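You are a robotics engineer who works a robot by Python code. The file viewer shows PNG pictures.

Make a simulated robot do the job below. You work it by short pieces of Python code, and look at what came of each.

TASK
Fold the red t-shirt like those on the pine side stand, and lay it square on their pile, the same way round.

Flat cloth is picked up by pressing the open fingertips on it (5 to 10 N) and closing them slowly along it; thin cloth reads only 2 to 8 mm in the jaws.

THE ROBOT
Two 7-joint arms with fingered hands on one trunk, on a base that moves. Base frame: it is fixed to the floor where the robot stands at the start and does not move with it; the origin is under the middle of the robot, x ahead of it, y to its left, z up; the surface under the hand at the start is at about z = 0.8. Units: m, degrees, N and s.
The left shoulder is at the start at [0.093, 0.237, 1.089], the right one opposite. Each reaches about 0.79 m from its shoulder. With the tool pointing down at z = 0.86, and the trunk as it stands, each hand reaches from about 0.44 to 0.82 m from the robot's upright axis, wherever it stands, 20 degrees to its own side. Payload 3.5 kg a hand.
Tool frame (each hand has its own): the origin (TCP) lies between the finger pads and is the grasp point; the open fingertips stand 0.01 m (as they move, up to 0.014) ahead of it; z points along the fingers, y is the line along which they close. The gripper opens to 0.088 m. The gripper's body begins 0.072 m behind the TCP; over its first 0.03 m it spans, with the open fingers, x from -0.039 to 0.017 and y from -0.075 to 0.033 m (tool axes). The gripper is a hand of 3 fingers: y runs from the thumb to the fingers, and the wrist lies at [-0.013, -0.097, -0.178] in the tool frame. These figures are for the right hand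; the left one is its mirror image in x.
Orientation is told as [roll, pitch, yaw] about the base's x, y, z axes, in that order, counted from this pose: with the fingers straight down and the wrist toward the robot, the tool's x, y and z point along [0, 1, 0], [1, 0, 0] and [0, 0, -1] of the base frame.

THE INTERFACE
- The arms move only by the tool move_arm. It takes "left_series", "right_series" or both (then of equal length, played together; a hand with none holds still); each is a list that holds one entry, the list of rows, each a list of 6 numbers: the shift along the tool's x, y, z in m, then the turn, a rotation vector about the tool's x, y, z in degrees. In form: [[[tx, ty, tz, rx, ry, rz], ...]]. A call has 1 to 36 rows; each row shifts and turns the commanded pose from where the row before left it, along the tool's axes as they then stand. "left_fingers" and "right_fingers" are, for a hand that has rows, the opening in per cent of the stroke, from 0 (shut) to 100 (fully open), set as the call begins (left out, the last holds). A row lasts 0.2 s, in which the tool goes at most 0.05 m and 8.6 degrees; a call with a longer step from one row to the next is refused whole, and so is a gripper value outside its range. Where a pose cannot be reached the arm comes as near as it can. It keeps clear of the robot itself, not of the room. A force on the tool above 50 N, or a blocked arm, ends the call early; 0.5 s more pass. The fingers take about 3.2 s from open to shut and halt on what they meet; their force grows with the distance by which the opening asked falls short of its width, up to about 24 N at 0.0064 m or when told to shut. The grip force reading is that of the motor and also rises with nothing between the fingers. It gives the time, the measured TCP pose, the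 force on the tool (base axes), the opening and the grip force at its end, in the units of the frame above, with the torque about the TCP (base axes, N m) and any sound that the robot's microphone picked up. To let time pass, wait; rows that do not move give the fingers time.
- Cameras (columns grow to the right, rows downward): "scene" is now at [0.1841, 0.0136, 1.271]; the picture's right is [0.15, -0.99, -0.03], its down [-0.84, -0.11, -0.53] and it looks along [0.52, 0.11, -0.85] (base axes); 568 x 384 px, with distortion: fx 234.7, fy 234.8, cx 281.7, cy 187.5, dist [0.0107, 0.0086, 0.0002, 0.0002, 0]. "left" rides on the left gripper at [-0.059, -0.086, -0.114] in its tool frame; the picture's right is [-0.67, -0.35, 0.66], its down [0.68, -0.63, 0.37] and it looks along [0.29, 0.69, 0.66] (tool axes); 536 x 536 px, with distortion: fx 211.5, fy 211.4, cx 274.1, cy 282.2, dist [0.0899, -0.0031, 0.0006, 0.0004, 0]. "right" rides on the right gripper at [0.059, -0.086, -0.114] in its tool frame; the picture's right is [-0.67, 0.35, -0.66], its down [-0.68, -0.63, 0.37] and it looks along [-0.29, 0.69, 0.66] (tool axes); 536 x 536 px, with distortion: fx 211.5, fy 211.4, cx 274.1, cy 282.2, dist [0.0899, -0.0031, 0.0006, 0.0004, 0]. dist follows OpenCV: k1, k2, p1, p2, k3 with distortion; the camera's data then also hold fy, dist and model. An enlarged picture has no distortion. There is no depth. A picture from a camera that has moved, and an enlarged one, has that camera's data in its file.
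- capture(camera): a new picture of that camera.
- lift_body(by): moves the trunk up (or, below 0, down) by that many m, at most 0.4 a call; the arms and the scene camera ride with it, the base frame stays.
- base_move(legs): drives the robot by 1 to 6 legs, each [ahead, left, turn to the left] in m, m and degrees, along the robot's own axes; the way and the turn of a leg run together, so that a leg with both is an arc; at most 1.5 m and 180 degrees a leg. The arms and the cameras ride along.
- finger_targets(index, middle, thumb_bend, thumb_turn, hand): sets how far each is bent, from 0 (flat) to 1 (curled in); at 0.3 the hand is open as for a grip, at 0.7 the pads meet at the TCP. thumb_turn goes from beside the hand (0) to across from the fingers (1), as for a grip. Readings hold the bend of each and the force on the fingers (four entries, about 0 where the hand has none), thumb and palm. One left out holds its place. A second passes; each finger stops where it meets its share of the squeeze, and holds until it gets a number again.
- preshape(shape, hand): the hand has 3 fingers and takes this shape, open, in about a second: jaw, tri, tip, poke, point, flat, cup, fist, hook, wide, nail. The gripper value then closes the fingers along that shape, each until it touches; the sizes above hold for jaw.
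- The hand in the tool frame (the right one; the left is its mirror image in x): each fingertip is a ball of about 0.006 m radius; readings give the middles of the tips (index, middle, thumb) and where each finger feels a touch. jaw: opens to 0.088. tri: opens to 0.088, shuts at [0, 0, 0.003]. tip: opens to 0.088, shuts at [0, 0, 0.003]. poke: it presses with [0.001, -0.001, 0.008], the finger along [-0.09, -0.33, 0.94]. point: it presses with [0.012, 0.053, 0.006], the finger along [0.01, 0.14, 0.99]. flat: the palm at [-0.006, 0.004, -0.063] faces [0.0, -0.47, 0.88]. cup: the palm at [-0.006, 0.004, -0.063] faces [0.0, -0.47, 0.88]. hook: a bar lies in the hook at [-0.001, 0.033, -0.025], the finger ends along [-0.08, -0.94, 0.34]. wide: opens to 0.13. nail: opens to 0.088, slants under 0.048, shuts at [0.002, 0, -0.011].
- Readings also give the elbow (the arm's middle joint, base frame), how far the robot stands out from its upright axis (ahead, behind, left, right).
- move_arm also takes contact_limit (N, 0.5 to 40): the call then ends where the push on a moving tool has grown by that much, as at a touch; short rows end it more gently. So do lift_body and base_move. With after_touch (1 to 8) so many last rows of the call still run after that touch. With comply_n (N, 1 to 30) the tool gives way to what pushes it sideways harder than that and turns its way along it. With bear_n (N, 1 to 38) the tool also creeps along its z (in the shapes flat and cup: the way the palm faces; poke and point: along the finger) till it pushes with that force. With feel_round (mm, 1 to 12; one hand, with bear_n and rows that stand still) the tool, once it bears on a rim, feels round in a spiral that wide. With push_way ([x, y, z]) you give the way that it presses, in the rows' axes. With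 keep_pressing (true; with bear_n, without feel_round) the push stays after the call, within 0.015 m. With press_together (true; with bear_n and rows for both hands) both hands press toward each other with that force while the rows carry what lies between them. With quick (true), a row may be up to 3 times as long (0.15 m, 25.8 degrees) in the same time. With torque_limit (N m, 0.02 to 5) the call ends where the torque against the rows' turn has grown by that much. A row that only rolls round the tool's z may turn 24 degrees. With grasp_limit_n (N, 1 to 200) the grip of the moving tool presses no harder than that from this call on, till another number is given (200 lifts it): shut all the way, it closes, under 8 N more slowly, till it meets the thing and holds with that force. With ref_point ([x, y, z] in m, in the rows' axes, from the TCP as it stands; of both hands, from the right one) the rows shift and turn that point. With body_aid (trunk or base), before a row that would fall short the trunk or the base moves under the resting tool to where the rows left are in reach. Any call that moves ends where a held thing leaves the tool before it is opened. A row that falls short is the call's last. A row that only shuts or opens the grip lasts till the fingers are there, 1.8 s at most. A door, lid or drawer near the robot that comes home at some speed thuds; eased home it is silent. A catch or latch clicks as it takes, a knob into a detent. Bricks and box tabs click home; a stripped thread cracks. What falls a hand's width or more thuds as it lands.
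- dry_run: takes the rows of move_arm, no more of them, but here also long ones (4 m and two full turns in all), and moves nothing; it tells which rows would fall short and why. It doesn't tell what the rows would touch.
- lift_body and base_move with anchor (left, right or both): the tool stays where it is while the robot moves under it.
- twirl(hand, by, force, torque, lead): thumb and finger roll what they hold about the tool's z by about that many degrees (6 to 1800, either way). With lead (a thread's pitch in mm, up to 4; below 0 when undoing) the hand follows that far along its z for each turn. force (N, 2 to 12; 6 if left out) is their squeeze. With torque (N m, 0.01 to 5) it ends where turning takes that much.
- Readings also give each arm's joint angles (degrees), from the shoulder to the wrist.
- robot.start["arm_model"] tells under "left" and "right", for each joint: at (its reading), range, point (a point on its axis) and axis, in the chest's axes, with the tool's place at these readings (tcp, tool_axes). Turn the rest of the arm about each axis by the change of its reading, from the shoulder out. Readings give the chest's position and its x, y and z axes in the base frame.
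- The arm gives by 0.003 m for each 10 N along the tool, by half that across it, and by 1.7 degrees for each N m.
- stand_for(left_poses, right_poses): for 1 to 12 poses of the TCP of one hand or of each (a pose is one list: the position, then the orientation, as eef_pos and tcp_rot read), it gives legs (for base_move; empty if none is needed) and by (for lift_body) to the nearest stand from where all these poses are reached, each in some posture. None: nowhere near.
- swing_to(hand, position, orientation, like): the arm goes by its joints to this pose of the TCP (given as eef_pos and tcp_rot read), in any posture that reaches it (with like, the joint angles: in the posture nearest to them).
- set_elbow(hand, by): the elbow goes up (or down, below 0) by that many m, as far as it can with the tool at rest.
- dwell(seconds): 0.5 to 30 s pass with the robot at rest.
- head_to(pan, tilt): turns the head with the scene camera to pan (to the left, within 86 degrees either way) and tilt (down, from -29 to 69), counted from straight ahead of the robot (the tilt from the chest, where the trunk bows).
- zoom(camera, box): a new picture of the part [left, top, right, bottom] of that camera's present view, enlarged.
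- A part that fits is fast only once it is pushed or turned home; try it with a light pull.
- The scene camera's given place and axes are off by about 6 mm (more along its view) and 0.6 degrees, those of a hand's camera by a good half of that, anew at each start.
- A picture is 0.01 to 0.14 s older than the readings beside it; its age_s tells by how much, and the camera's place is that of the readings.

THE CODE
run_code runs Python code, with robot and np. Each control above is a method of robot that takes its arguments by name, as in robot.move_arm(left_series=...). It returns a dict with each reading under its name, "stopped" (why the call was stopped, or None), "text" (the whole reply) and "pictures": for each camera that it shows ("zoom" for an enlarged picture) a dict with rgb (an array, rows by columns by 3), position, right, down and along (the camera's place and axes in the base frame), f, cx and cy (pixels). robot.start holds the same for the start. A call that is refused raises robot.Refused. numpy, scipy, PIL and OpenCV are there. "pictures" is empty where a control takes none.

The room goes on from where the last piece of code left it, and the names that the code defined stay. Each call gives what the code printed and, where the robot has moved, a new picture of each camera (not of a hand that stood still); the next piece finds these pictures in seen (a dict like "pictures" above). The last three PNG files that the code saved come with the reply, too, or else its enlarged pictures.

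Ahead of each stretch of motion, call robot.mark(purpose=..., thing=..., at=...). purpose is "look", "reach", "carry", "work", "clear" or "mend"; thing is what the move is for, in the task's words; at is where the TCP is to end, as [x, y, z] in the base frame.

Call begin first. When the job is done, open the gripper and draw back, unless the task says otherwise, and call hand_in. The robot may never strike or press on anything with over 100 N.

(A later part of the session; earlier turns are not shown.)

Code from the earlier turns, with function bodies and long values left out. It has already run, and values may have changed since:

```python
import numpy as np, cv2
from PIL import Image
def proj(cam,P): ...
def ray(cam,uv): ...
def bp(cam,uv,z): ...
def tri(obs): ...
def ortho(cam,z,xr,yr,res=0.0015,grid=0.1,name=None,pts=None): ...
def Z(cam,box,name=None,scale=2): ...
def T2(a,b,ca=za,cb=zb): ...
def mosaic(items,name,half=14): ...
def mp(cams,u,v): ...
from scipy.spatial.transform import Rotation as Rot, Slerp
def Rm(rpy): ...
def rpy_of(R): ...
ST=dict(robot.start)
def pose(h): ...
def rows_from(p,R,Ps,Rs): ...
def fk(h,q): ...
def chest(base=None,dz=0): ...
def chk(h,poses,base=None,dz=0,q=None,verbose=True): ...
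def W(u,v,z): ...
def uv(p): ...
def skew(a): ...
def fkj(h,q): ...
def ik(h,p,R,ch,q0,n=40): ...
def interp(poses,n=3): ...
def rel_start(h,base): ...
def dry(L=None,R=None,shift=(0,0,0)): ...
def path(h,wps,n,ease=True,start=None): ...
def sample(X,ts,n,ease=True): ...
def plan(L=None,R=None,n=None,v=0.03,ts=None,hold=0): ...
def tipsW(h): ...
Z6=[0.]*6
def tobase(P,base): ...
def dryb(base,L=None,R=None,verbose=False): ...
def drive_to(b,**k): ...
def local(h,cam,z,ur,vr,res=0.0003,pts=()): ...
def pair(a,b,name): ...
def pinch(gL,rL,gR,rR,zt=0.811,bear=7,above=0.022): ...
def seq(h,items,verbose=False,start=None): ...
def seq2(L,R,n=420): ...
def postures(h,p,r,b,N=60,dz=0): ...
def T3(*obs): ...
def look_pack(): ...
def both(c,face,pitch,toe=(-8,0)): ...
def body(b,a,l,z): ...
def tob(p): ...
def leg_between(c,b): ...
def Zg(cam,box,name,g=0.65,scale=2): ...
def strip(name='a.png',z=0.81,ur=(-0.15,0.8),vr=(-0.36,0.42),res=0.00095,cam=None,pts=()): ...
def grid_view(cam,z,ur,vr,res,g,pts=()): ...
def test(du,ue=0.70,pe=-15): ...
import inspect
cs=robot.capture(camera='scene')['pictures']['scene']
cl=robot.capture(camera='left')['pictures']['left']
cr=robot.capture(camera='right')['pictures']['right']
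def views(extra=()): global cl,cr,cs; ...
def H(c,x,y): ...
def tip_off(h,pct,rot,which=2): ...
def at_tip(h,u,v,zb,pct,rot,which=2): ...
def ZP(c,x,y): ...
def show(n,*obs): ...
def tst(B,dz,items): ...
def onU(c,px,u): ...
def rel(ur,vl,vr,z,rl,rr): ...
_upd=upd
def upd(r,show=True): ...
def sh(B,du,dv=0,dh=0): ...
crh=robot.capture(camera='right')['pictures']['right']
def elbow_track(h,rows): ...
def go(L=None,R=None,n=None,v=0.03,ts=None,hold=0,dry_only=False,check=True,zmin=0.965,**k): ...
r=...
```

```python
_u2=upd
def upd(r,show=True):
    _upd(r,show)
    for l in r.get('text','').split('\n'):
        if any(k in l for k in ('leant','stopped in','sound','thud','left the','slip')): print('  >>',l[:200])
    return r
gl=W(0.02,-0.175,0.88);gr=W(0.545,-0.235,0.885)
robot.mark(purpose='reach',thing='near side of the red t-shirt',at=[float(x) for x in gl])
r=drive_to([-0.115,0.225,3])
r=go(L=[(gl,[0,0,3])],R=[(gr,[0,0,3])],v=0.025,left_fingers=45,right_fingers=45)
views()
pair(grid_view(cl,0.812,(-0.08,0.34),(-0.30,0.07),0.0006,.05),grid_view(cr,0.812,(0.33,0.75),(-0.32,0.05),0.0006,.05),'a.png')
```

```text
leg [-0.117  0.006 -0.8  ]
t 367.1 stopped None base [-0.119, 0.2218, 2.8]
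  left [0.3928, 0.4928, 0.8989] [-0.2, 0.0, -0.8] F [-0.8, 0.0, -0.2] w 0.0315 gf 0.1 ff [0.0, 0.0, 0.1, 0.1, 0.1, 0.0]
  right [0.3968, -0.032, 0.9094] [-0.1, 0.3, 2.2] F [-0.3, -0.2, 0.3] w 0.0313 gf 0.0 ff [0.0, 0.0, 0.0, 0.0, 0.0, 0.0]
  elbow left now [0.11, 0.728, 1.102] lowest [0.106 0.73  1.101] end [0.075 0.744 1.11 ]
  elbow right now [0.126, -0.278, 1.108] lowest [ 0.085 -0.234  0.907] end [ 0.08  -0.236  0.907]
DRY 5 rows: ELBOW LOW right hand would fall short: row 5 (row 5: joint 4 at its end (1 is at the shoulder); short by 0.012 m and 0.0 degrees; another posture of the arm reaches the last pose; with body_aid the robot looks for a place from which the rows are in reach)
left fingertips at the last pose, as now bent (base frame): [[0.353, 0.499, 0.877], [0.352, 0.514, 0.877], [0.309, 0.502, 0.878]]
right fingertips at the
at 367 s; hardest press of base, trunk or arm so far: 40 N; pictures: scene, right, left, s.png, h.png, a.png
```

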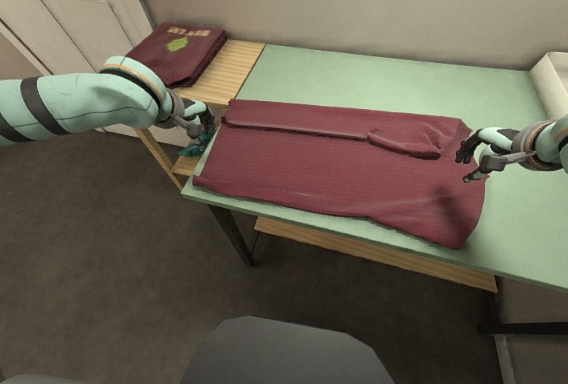

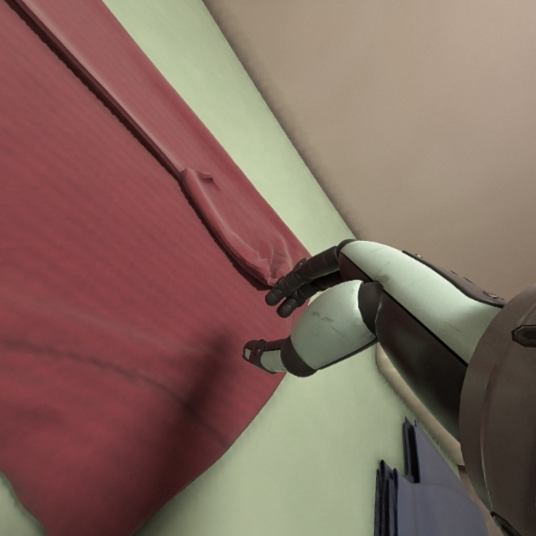

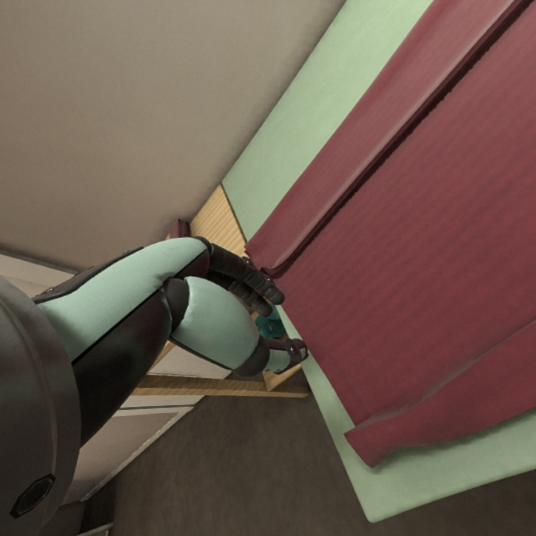

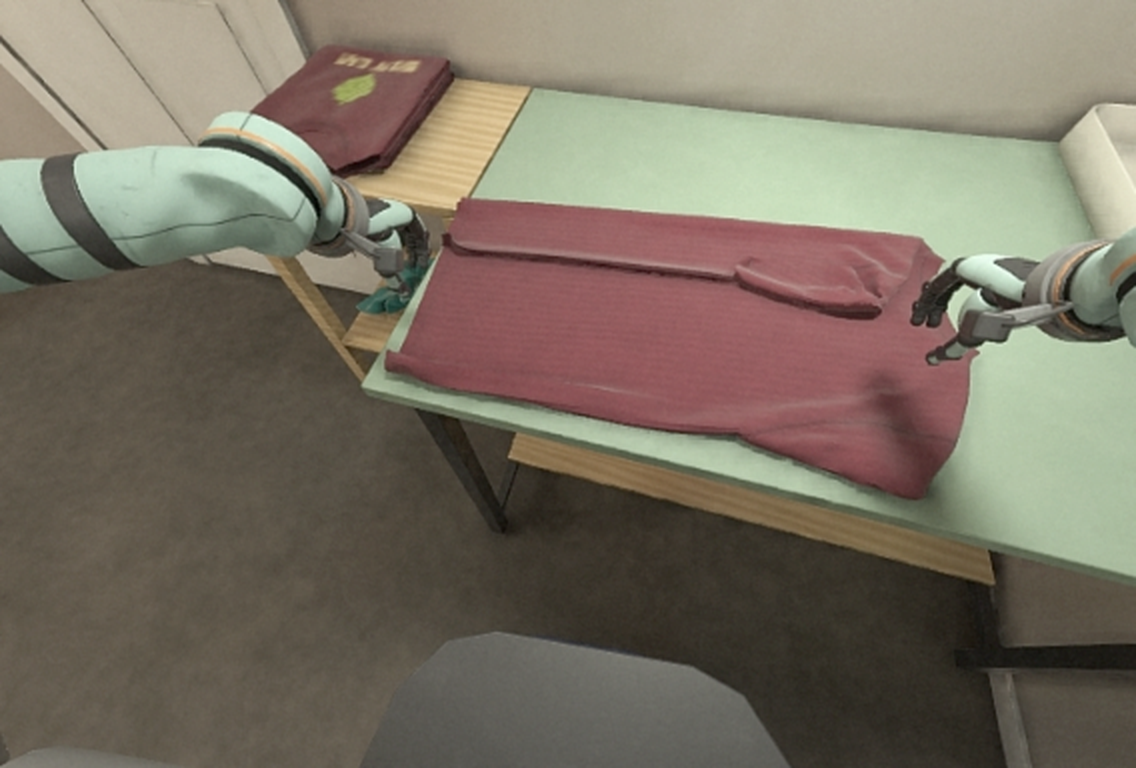

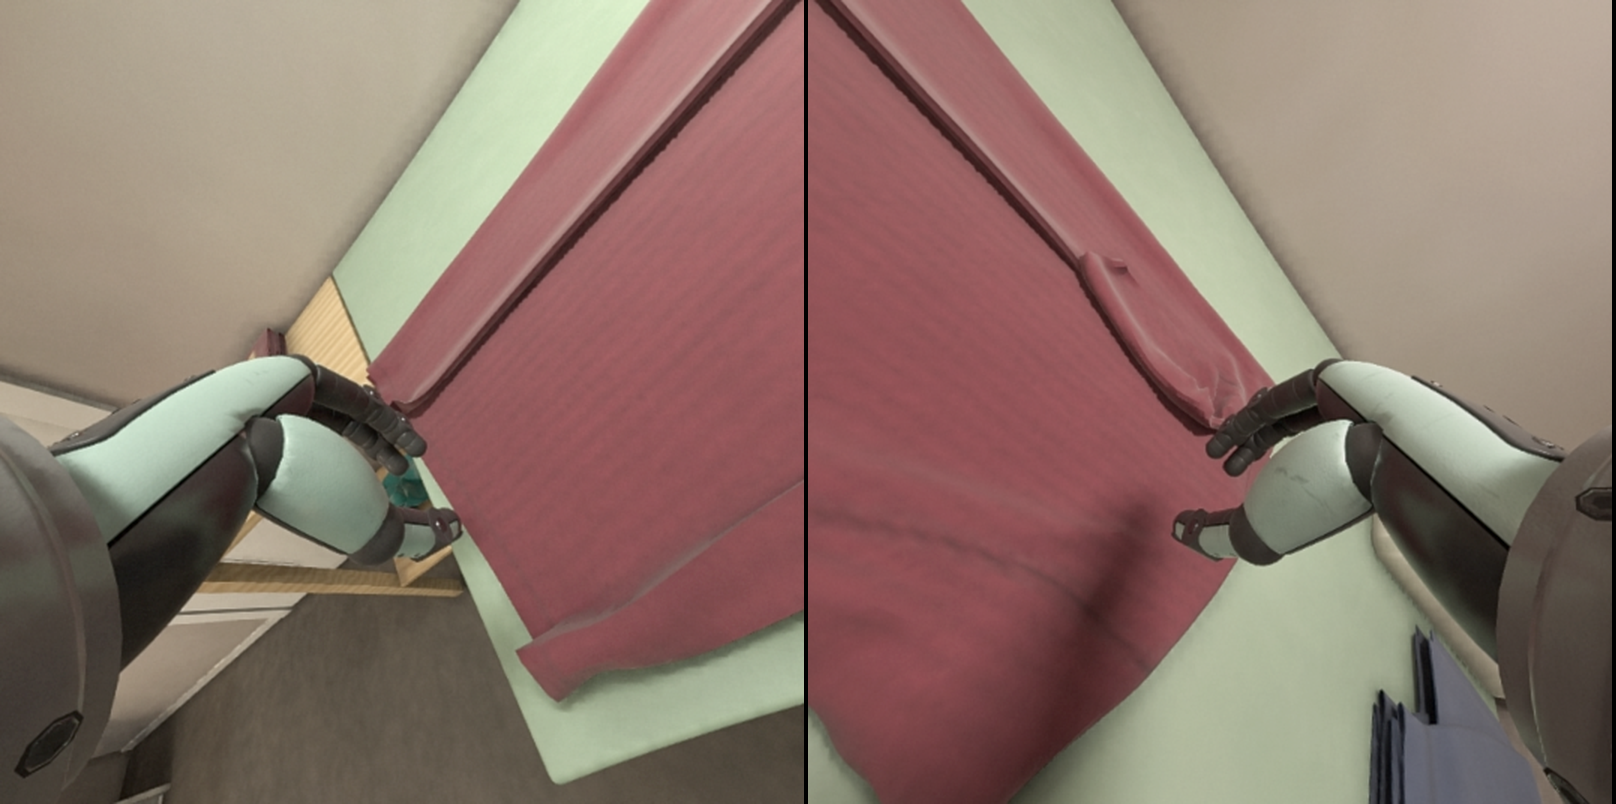

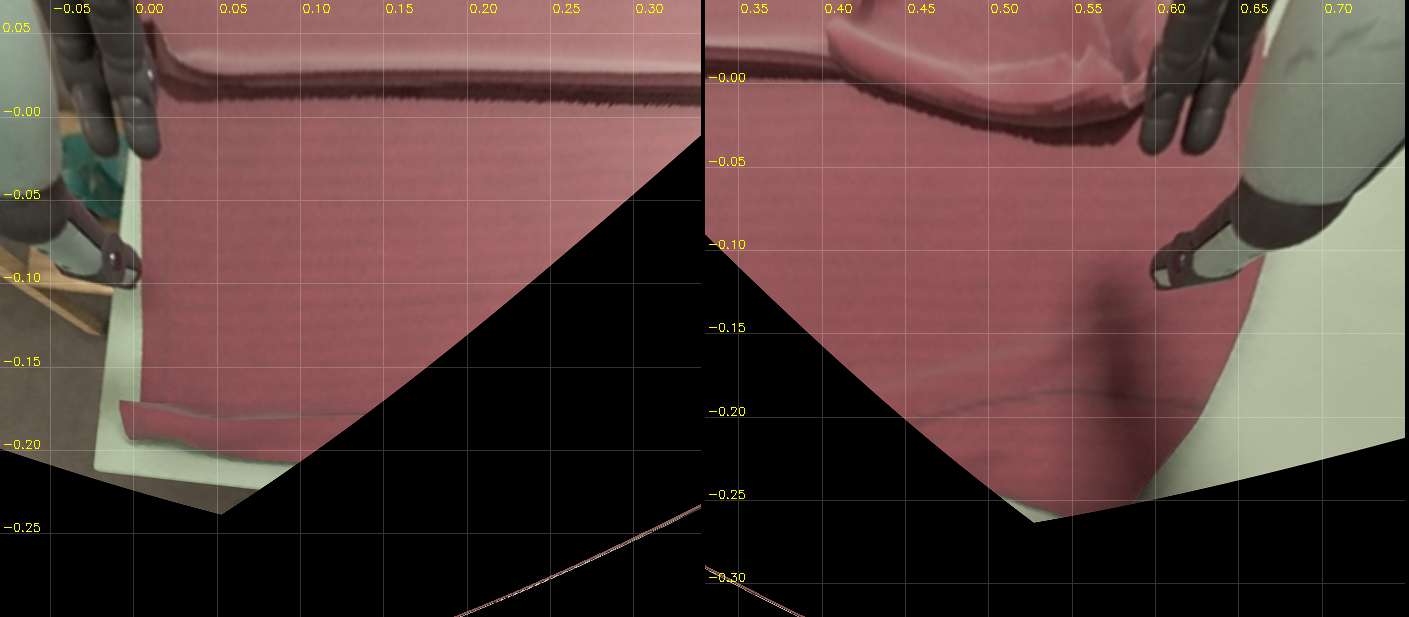

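```python
B=list(ST['robot x, y, heading'])
r=drive_to(sh(B,0,-0.088))
views()
print(uv(pose('left')[0]),uv(pose('right')[0]))
im=crh['rgb'][280:420,150:290];Image.fromarray(np.clip(255*(im/255.)**0.55,0,255).astype(np.uint8)).resize((980,980),Image.LANCZOS).save('z1.png')
pair(grid_view(cl,0.812,(-0.08,0.34),(-0.30,0.07),0.0006,.05),grid_view(cr,0.812,(0.33,0.75),(-0.32,0.05),0.0006,.05),'a.png')
zs=Zg('scene',[190,130,270,185],'z2.png',g=0.55,scale=2)
```

```text
leg [-0.088 -0.     0.   ]
t 368.8 stopped None base [-0.202, 0.217, 3.1]
  left [0.308, 0.4873, 0.8988] [-0.2, 0.1, -0.9] F [-0.6, 0.5, 0.1] w 0.0315 gf 0.0 ff [0.1, 0.1, 0.0, 0.0, 0.0, 0.0]
  right [0.311, -0.0374, 0.9092] [-0.1, 0.3, 2.1] F [0.0, -0.6, 1.1] w 0.0313 gf 0.1 ff [0.1, 0.0, 0.0, 0.0, 0.0, 0.0]
[ 0.035 -0.2  ] [ 0.559 -0.224]
at 369 s; hardest press of base, trunk or arm so far: 40 N; pictures: scene, right, left, z1.png, a.png, z2.png
```

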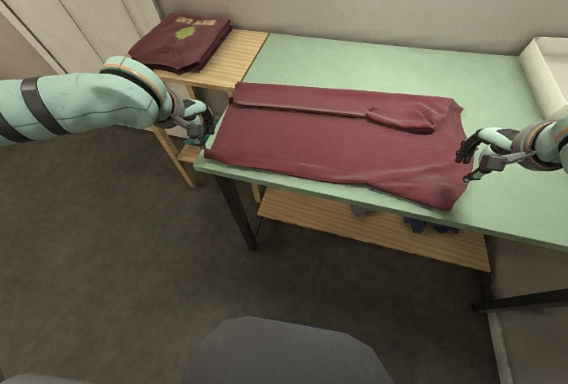

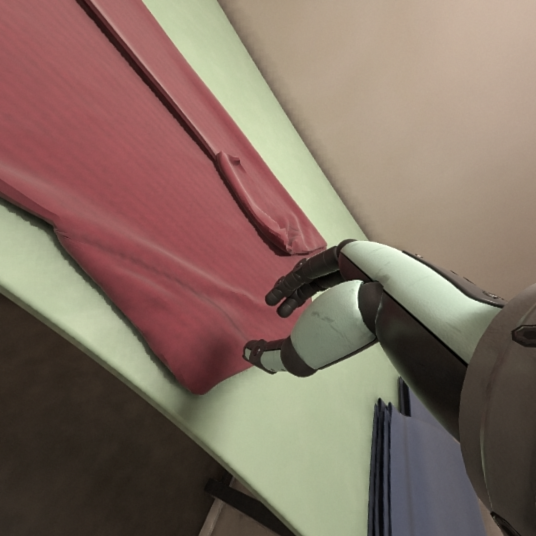

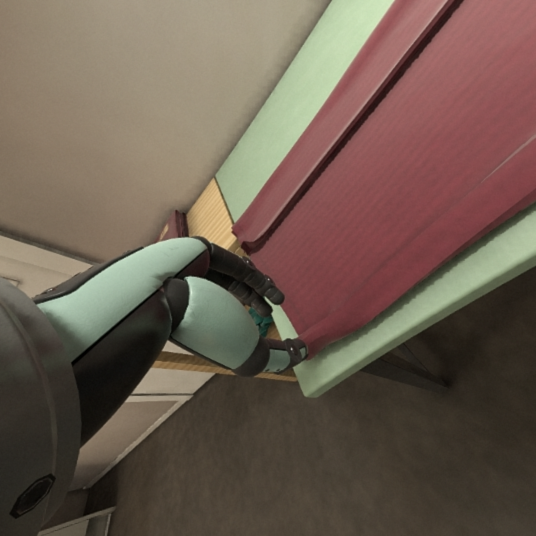

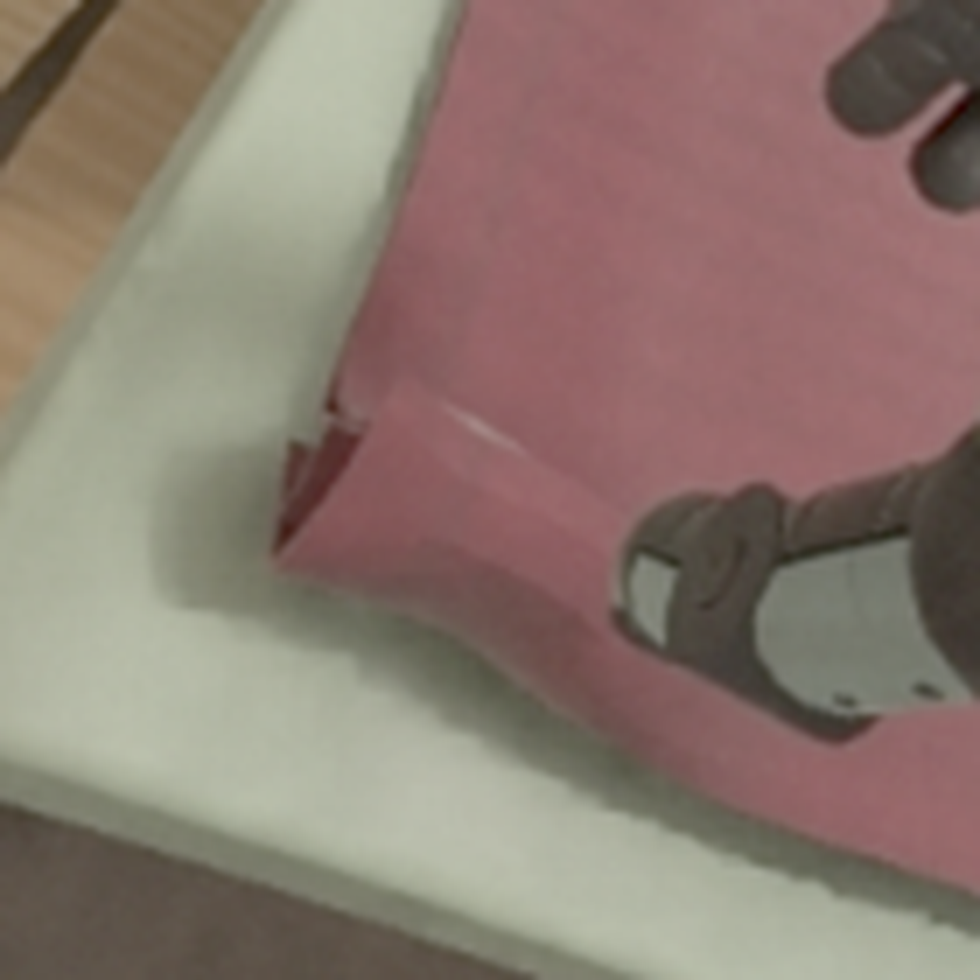

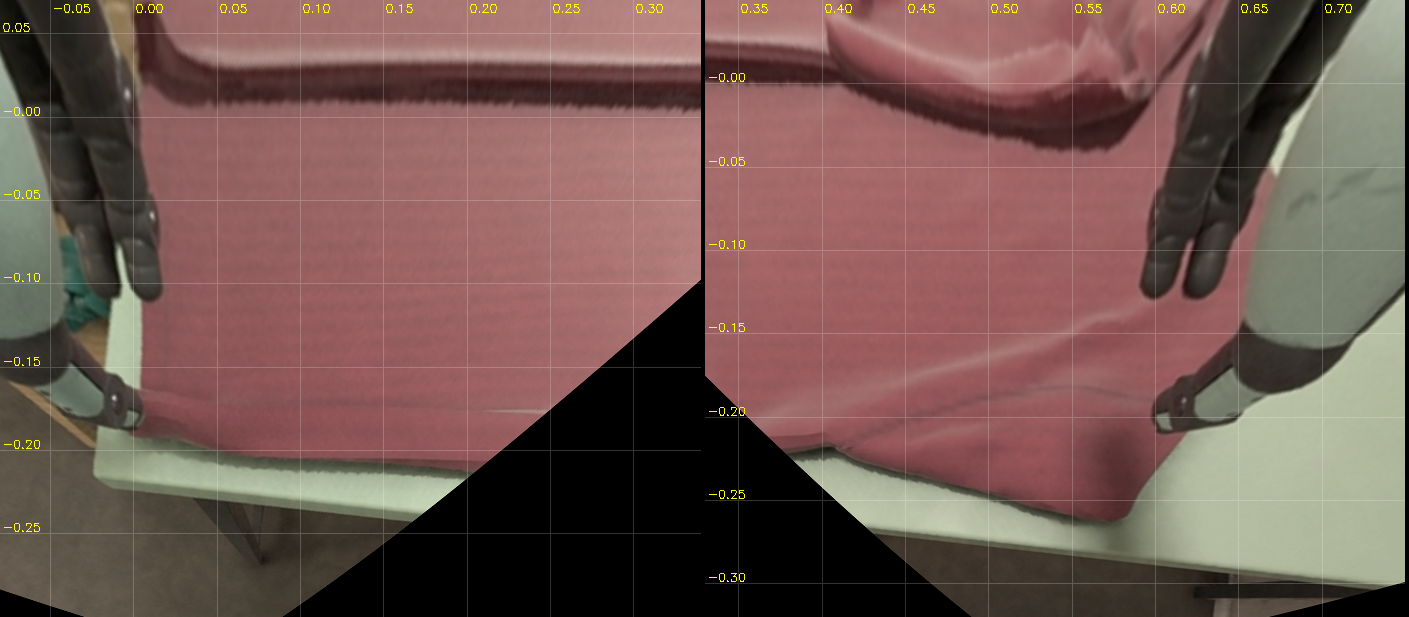

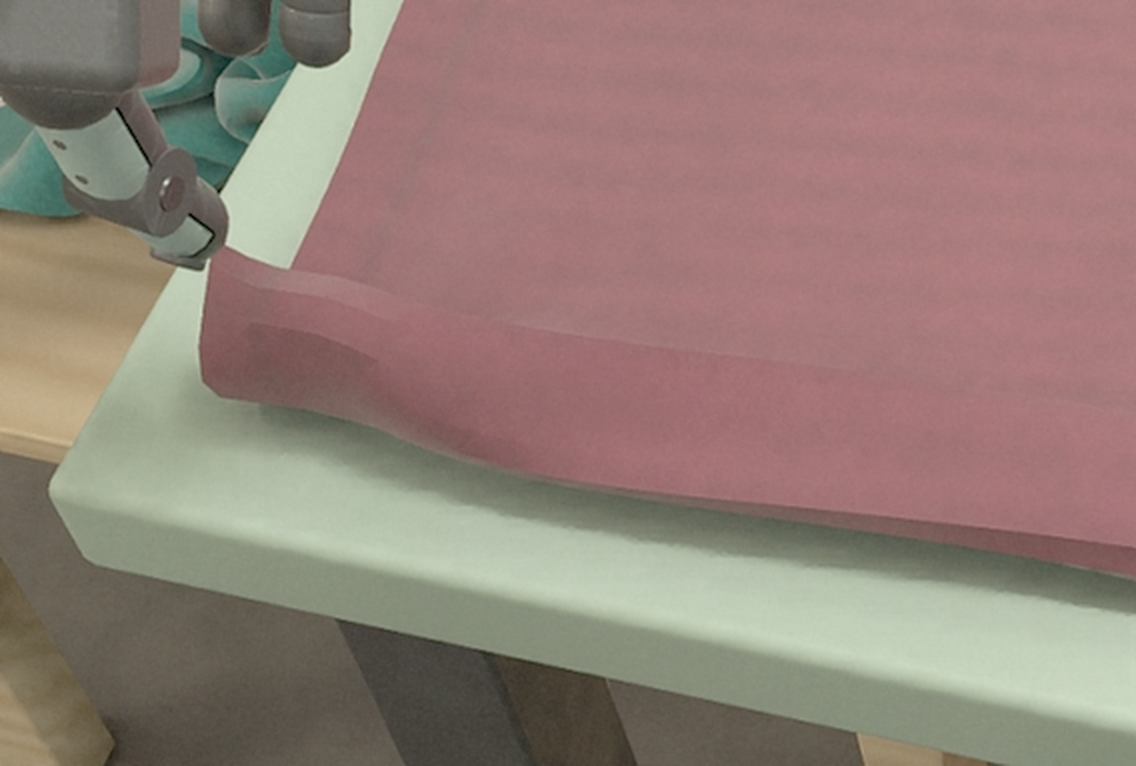

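```python
gl=W(0.06,-0.198,0.8165);gr=W(0.556,-0.249,0.815);rl=[0,0,3];rr=[0,0,3]
robot.mark(purpose='reach',thing='near side of the red t-shirt',at=[float(x) for x in gl])
r=go(L=[(gl+[0,0,0.035],rl),(gl,rl)],R=[(gr+[0,0,0.037],rr),(gr,rr)],v=0.016,left_fingers=32,right_fingers=42)
if r:
    for h in ('left','right'): print(h,[(uv(t).tolist(),round(float(t[2])-0.006,4)) for t in tipsW(h)])
    r=upd(robot.move_arm(left_series=[[Z6]],right_series=[[Z6]],left_fingers=0,right_fingers=0))
    if min(ST['right_grip_force'],ST['left_grip_force'])>15:
        robot.mark(purpose='work',thing='near side of the red t-shirt',at=[float(x) for x in W(0.06,-0.09,0.835)])
        r=go(L=[(W(0.06,-0.193,0.845),[0,-3,3]),(W(0.059,-0.165,0.872),[0,-7,3])],R=[(W(0.557,-0.24,0.86),[0,-3,3]),(W(0.559,-0.19,0.905),[0,-7,3])],v=0.015)
    views()
```

```text
elbow left now [0.026, 0.723, 1.102] lowest [0.052 0.702 1.046] end [0.052 0.702 1.046]
  elbow right now [0.0399, -0.283, 1.108] lowest [ 0.034 -0.285  1.06 ] end [ 0.034 -0.285  1.06 ]
t 370.8 stopped None base [-0.2018, 0.217, 3.1]
  left [0.3107, 0.4616, 0.8166] [-0.1, 0.0, 2.8] F [0.4, -1.1, 1.0] w 0.0297 gf 0.1 ff [0.0, 0.0, 0.1, 0.1, 0.0, 0.1]
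  right [0.2857, -0.0364, 0.8154] [-0.1, -0.2, 3.0] F [-0.6, 0.6, -0.4] w 0.0359 gf 0.1 ff [0.0, 0.0, 0.0, 0.1, 0.0, 0.0]
  elbows [0.051, 0.704, 1.046] [0.031, -0.287, 1.062]
left [([0.066, -0.179], 0.8072), ([0.051, -0.177], 0.8082), ([0.06, -0.22], 0.8081)]
right [([0.552, -0.225], 0.8067), ([0.565, -0.225], 0.8065), ([0.556, -0.274], 0.8058)]
t 373.7 stopped None base [-0.2018, 0.217, 3.1]
  left [0.3107, 0.4618, 0.8166] [-0.1, 0.0, 2.9] F [0.3, -1.1, 0.8] w 0.0 gf 24.1 ff [0.0, 0.1, 0.0, 0.0, 0.0, 0.1]
  right [0.2858, -0.0363, 0.8156] [-0.1, -0.2, 3.1] F [0.0, 0.7, -0.2] w 0.0 gf 24.4 ff [0.0, 0.1, 0.0, 0.0, 0.1, 0.1]
  elbow left now [0.051, 0.704, 1.046] lowest [0.051 0.703 1.047] end [0.056 0.702 1.064]
  elbow right now [0.031, -0.287, 1.063] lowest [ 0.032 -0.287  1.065] end [ 0.049 -0.279  1.088]
t 376.0 stopped None base [-0.2018, 0.217, 3.1]
  left [0.3442, 0.4648, 0.8723] [0.2, -6.9, 2.9] F [-1.2, 0.7, -0.1] w 0.0 gf 3.0 ff [0.1, 0.0, 0.0, 0.1, 0.0, 0.1]
  right [0.3452, -0.0362, 0.9046] [0.3, -6.8, 2.8] F [1.5, 0.0, -0.7] w 0.0 gf 23.4 ff [0.1, 0.1, 0.1, 0.1, 0.0, 0.0]
  elbows [0.055, 0.703, 1.064] [0.046, -0.28, 1.09]
at 376 s; hardest press of base, trunk or arm so far: 40 N; pictures: scene, right, left, s.png, h.png
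```

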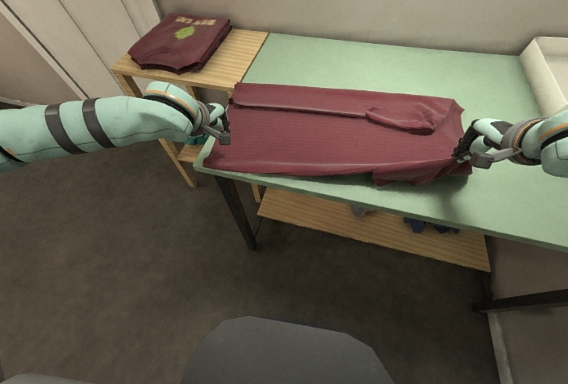

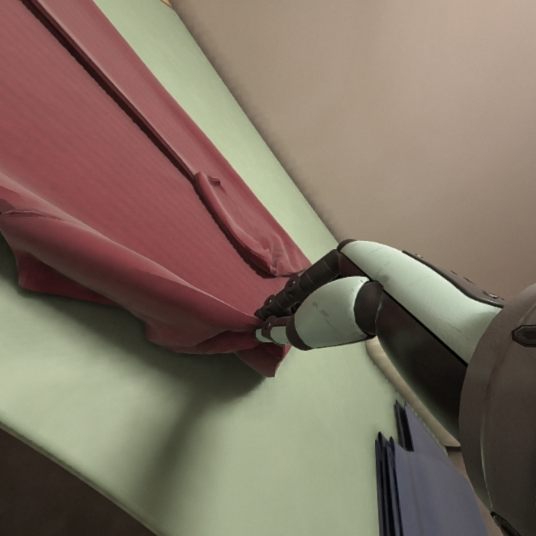

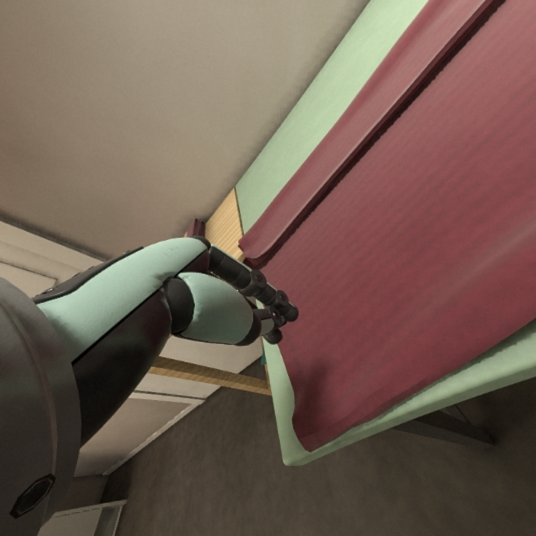

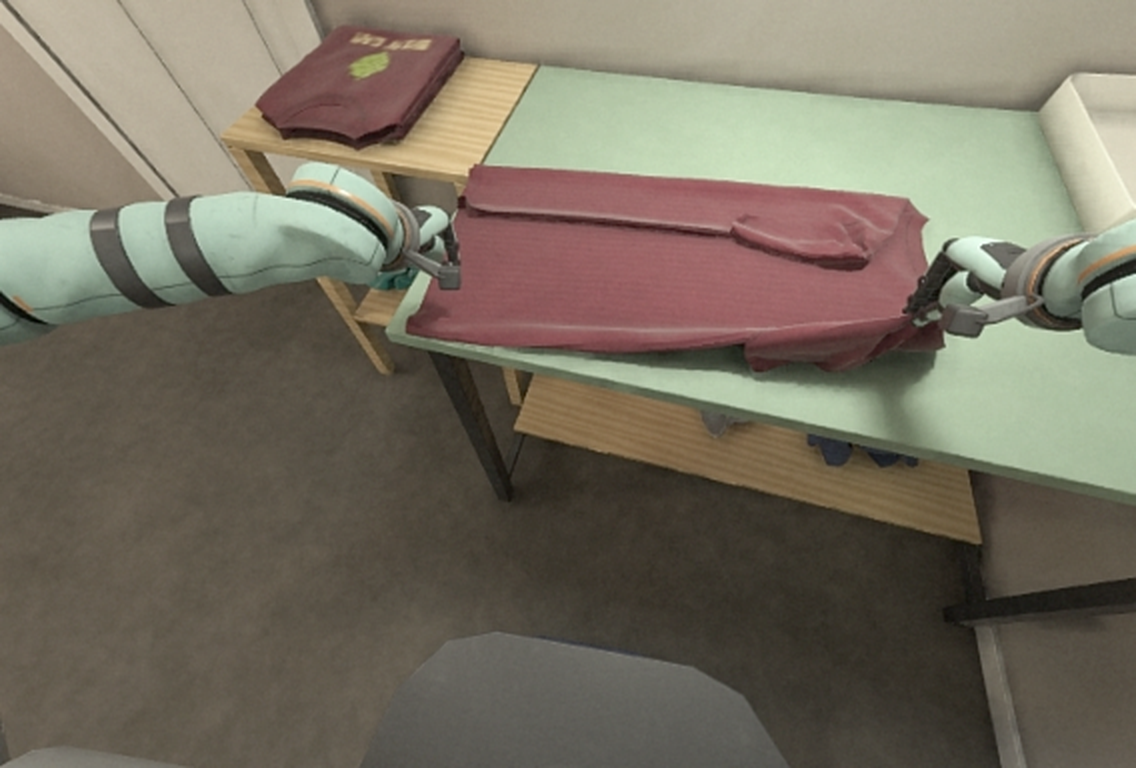

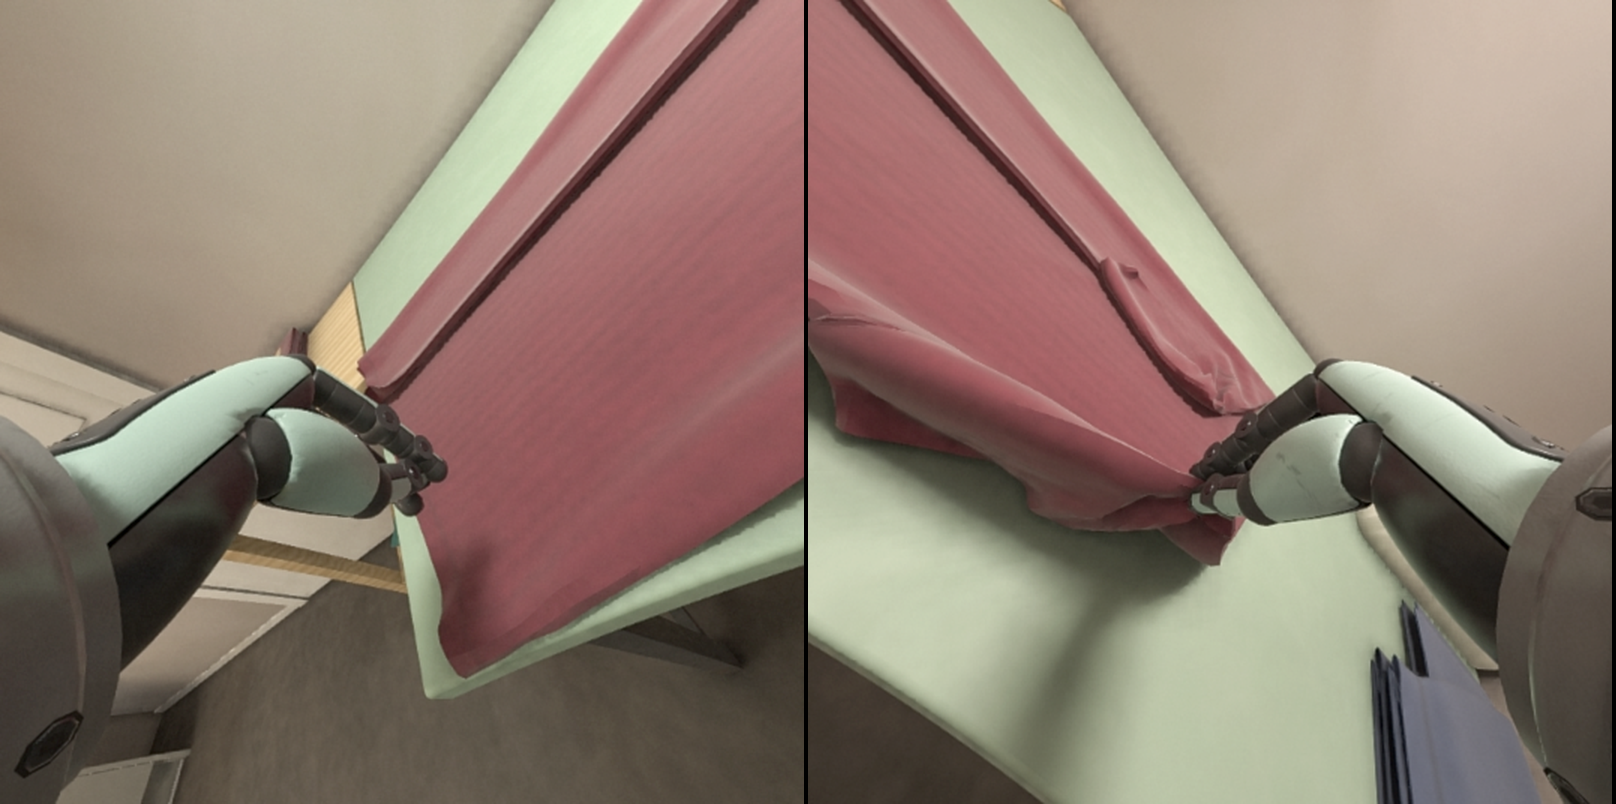

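```python
pair(grid_view(cl,0.812,(-0.08,0.34),(-0.30,0.07),0.0006,.05),grid_view(cs,0.812,(0.2,0.75),(-0.32,0.05),0.0006,.05),'a.png')
za=Zg('left',[260,340,400,480],'z1.png',g=0.55,scale=2)
zs=Zg('scene',[190,135,270,190],'z2.png',g=0.55,scale=2)
```

```text
at 376 s; hardest press of base, trunk or arm so far: 40 N; pictures: a.png, z1.png, z2.png
```

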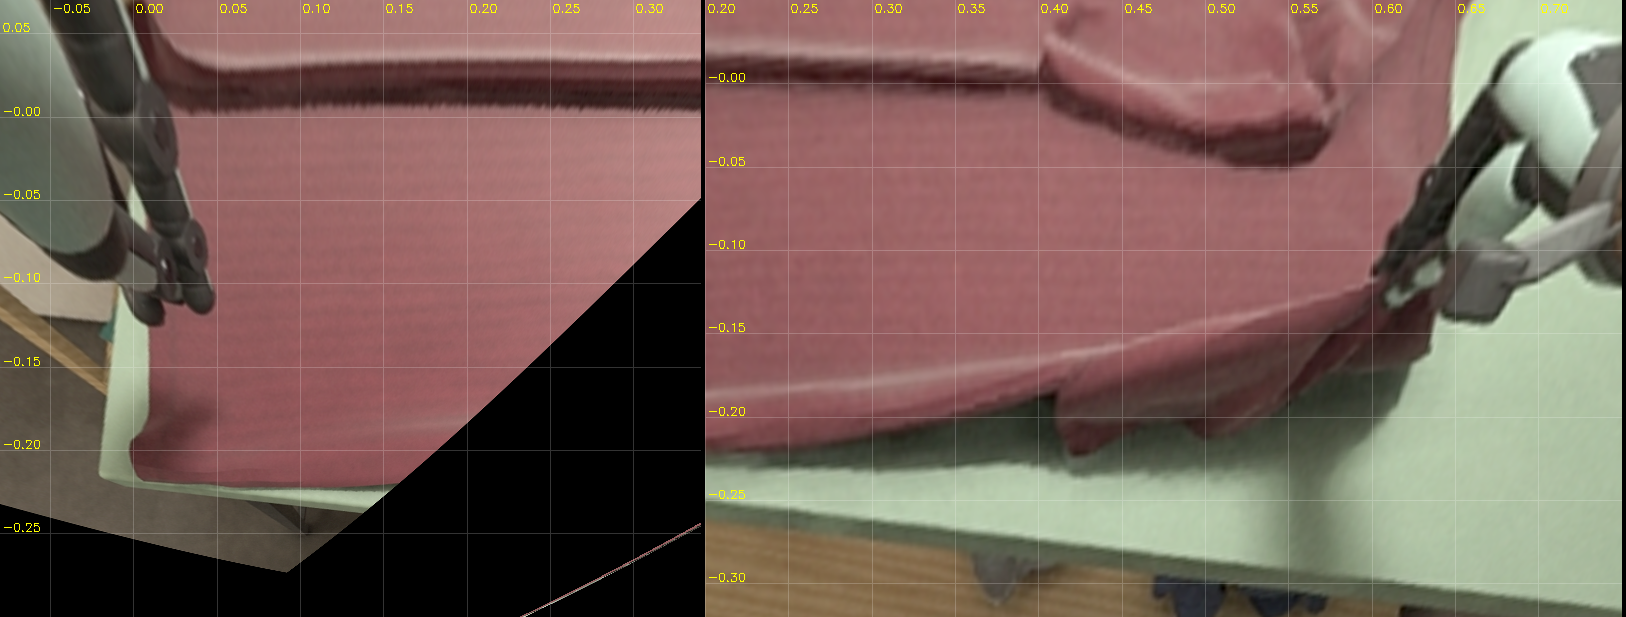

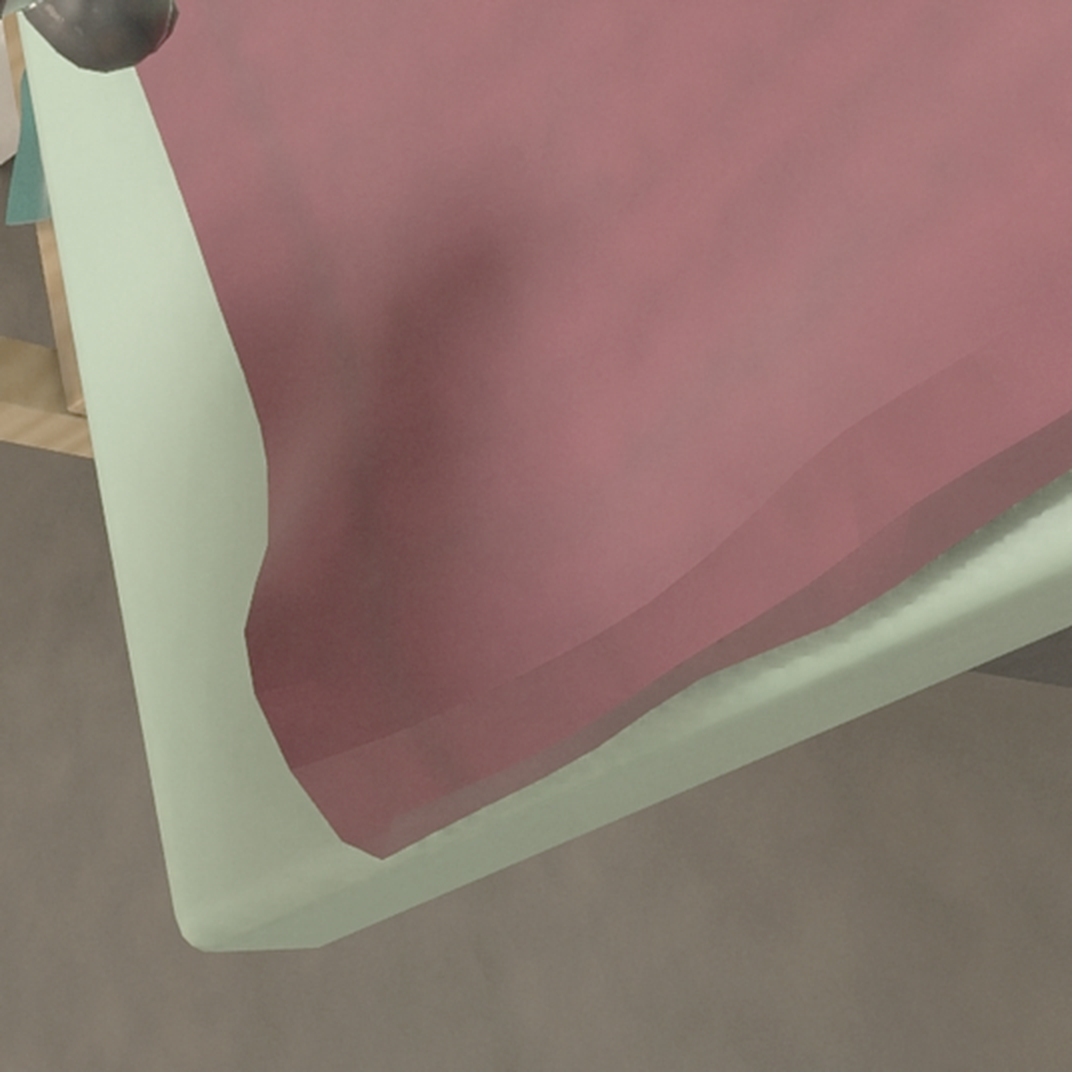

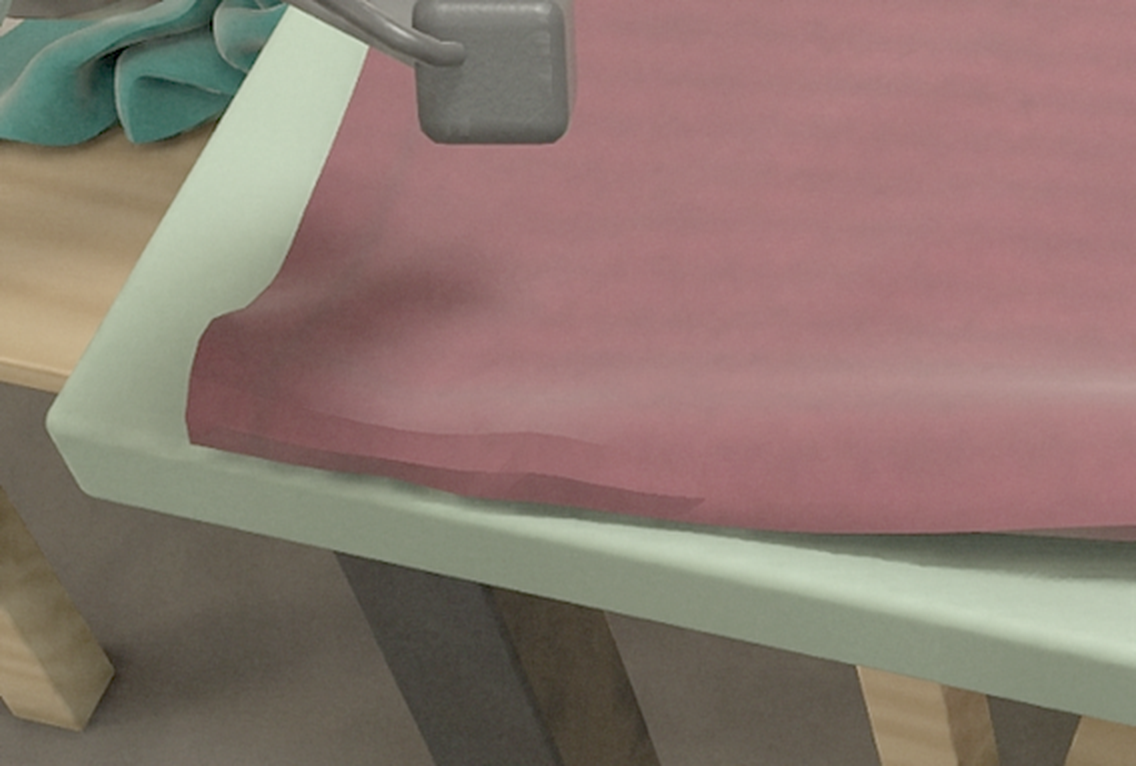

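```python
gl=W(0.033,-0.203,0.8135)
robot.mark(purpose='mend',thing='near hem corner of the red t-shirt',at=[float(x) for x in gl])
r=go(L=[(gl+[0,0,0.04],rl),(gl,rl)],n=9,left_fingers=50)
if r:
    print([(uv(t).tolist(),round(float(t[2])-0.006,4)) for t in tipsW('left')])
    r=upd(robot.move_arm(left_series=[[Z6]],left_fingers=0))
    if ST['left_grip_force']>15:
        robot.mark(purpose='work',thing='near side of the red t-shirt',at=[float(x) for x in W(0.033,-0.08,0.835)])
        r=go(L=[(W(0.033,-0.198,0.842),[0,-3,3]),(W(0.032,-0.168,0.875),[0,-7,3])],v=0.014)
    views()
```

```text
elbow left now [0.055, 0.703, 1.064] lowest [0.032 0.716 1.051] end [0.032 0.716 1.051]
t 378.5 stopped None base [-0.2018, 0.217, 3.1]
  left [0.3045, 0.4882, 0.8129] [-0.4, -0.2, 3.3] F [-1.2, -0.2, 1.1] w 0.0444 gf 0.1 ff [0.0, 0.1, 0.0, 0.0, 0.1, 0.1]
  right [0.345, -0.0361, 0.9045] [0.3, -6.8, 2.8] F [1.6, 0.1, -0.9] w 0.0 gf 24.5 ff [0.1, 0.1, 0.0, 0.0, 0.1, 0.0]
  elbows [0.031, 0.718, 1.055] [0.046, -0.28, 1.089]
[([0.039, -0.176], 0.8035), ([0.024, -0.175], 0.8039), ([0.034, -0.231], 0.8046)]
t 381.1 stopped None base [-0.2018, 0.217, 3.1]
  left [0.3045, 0.4881, 0.8137] [-0.4, -0.2, 3.3] F [-1.7, -0.3, 1.9] w 0.0 gf 24.3 ff [0.1, 0.0, 0.0, 0.1, 0.0, 0.0]
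  right [0.3449, -0.0361, 0.9045] [0.3, -6.8, 2.8] F [1.5, 0.2, -0.8] w 0.0 gf 23.8 ff [0.0, 0.0, 0.0, 0.0, 0.0, 0.0]
  elbow left now [0.031, 0.718, 1.055] lowest [0.031 0.717 1.057] end [0.037 0.716 1.075]
t 382.9 stopped None base [-0.2018, 0.217, 3.1]
  left [0.3395, 0.4916, 0.8747] [0.3, -6.9, 2.7] F [-1.5, -0.8, -0.6] w 0.0 gf 24.6 ff [0.1, 0.0, 0.1, 0.0, 0.0, 0.0]
  right [0.345, -0.0361, 0.9044] [0.3, -6.8, 2.8] F [1.7, 0.1, -0.7] w 0.0 gf 24.0 ff [0.1, 0.0, 0.0, 0.0, 0.0, 0.0]
  elbows [0.036, 0.717, 1.075] [0.046, -0.28, 1.089]
at 383 s; hardest press of base, trunk or arm so far: 40 N; pictures: scene, left, s.png, h.png
```

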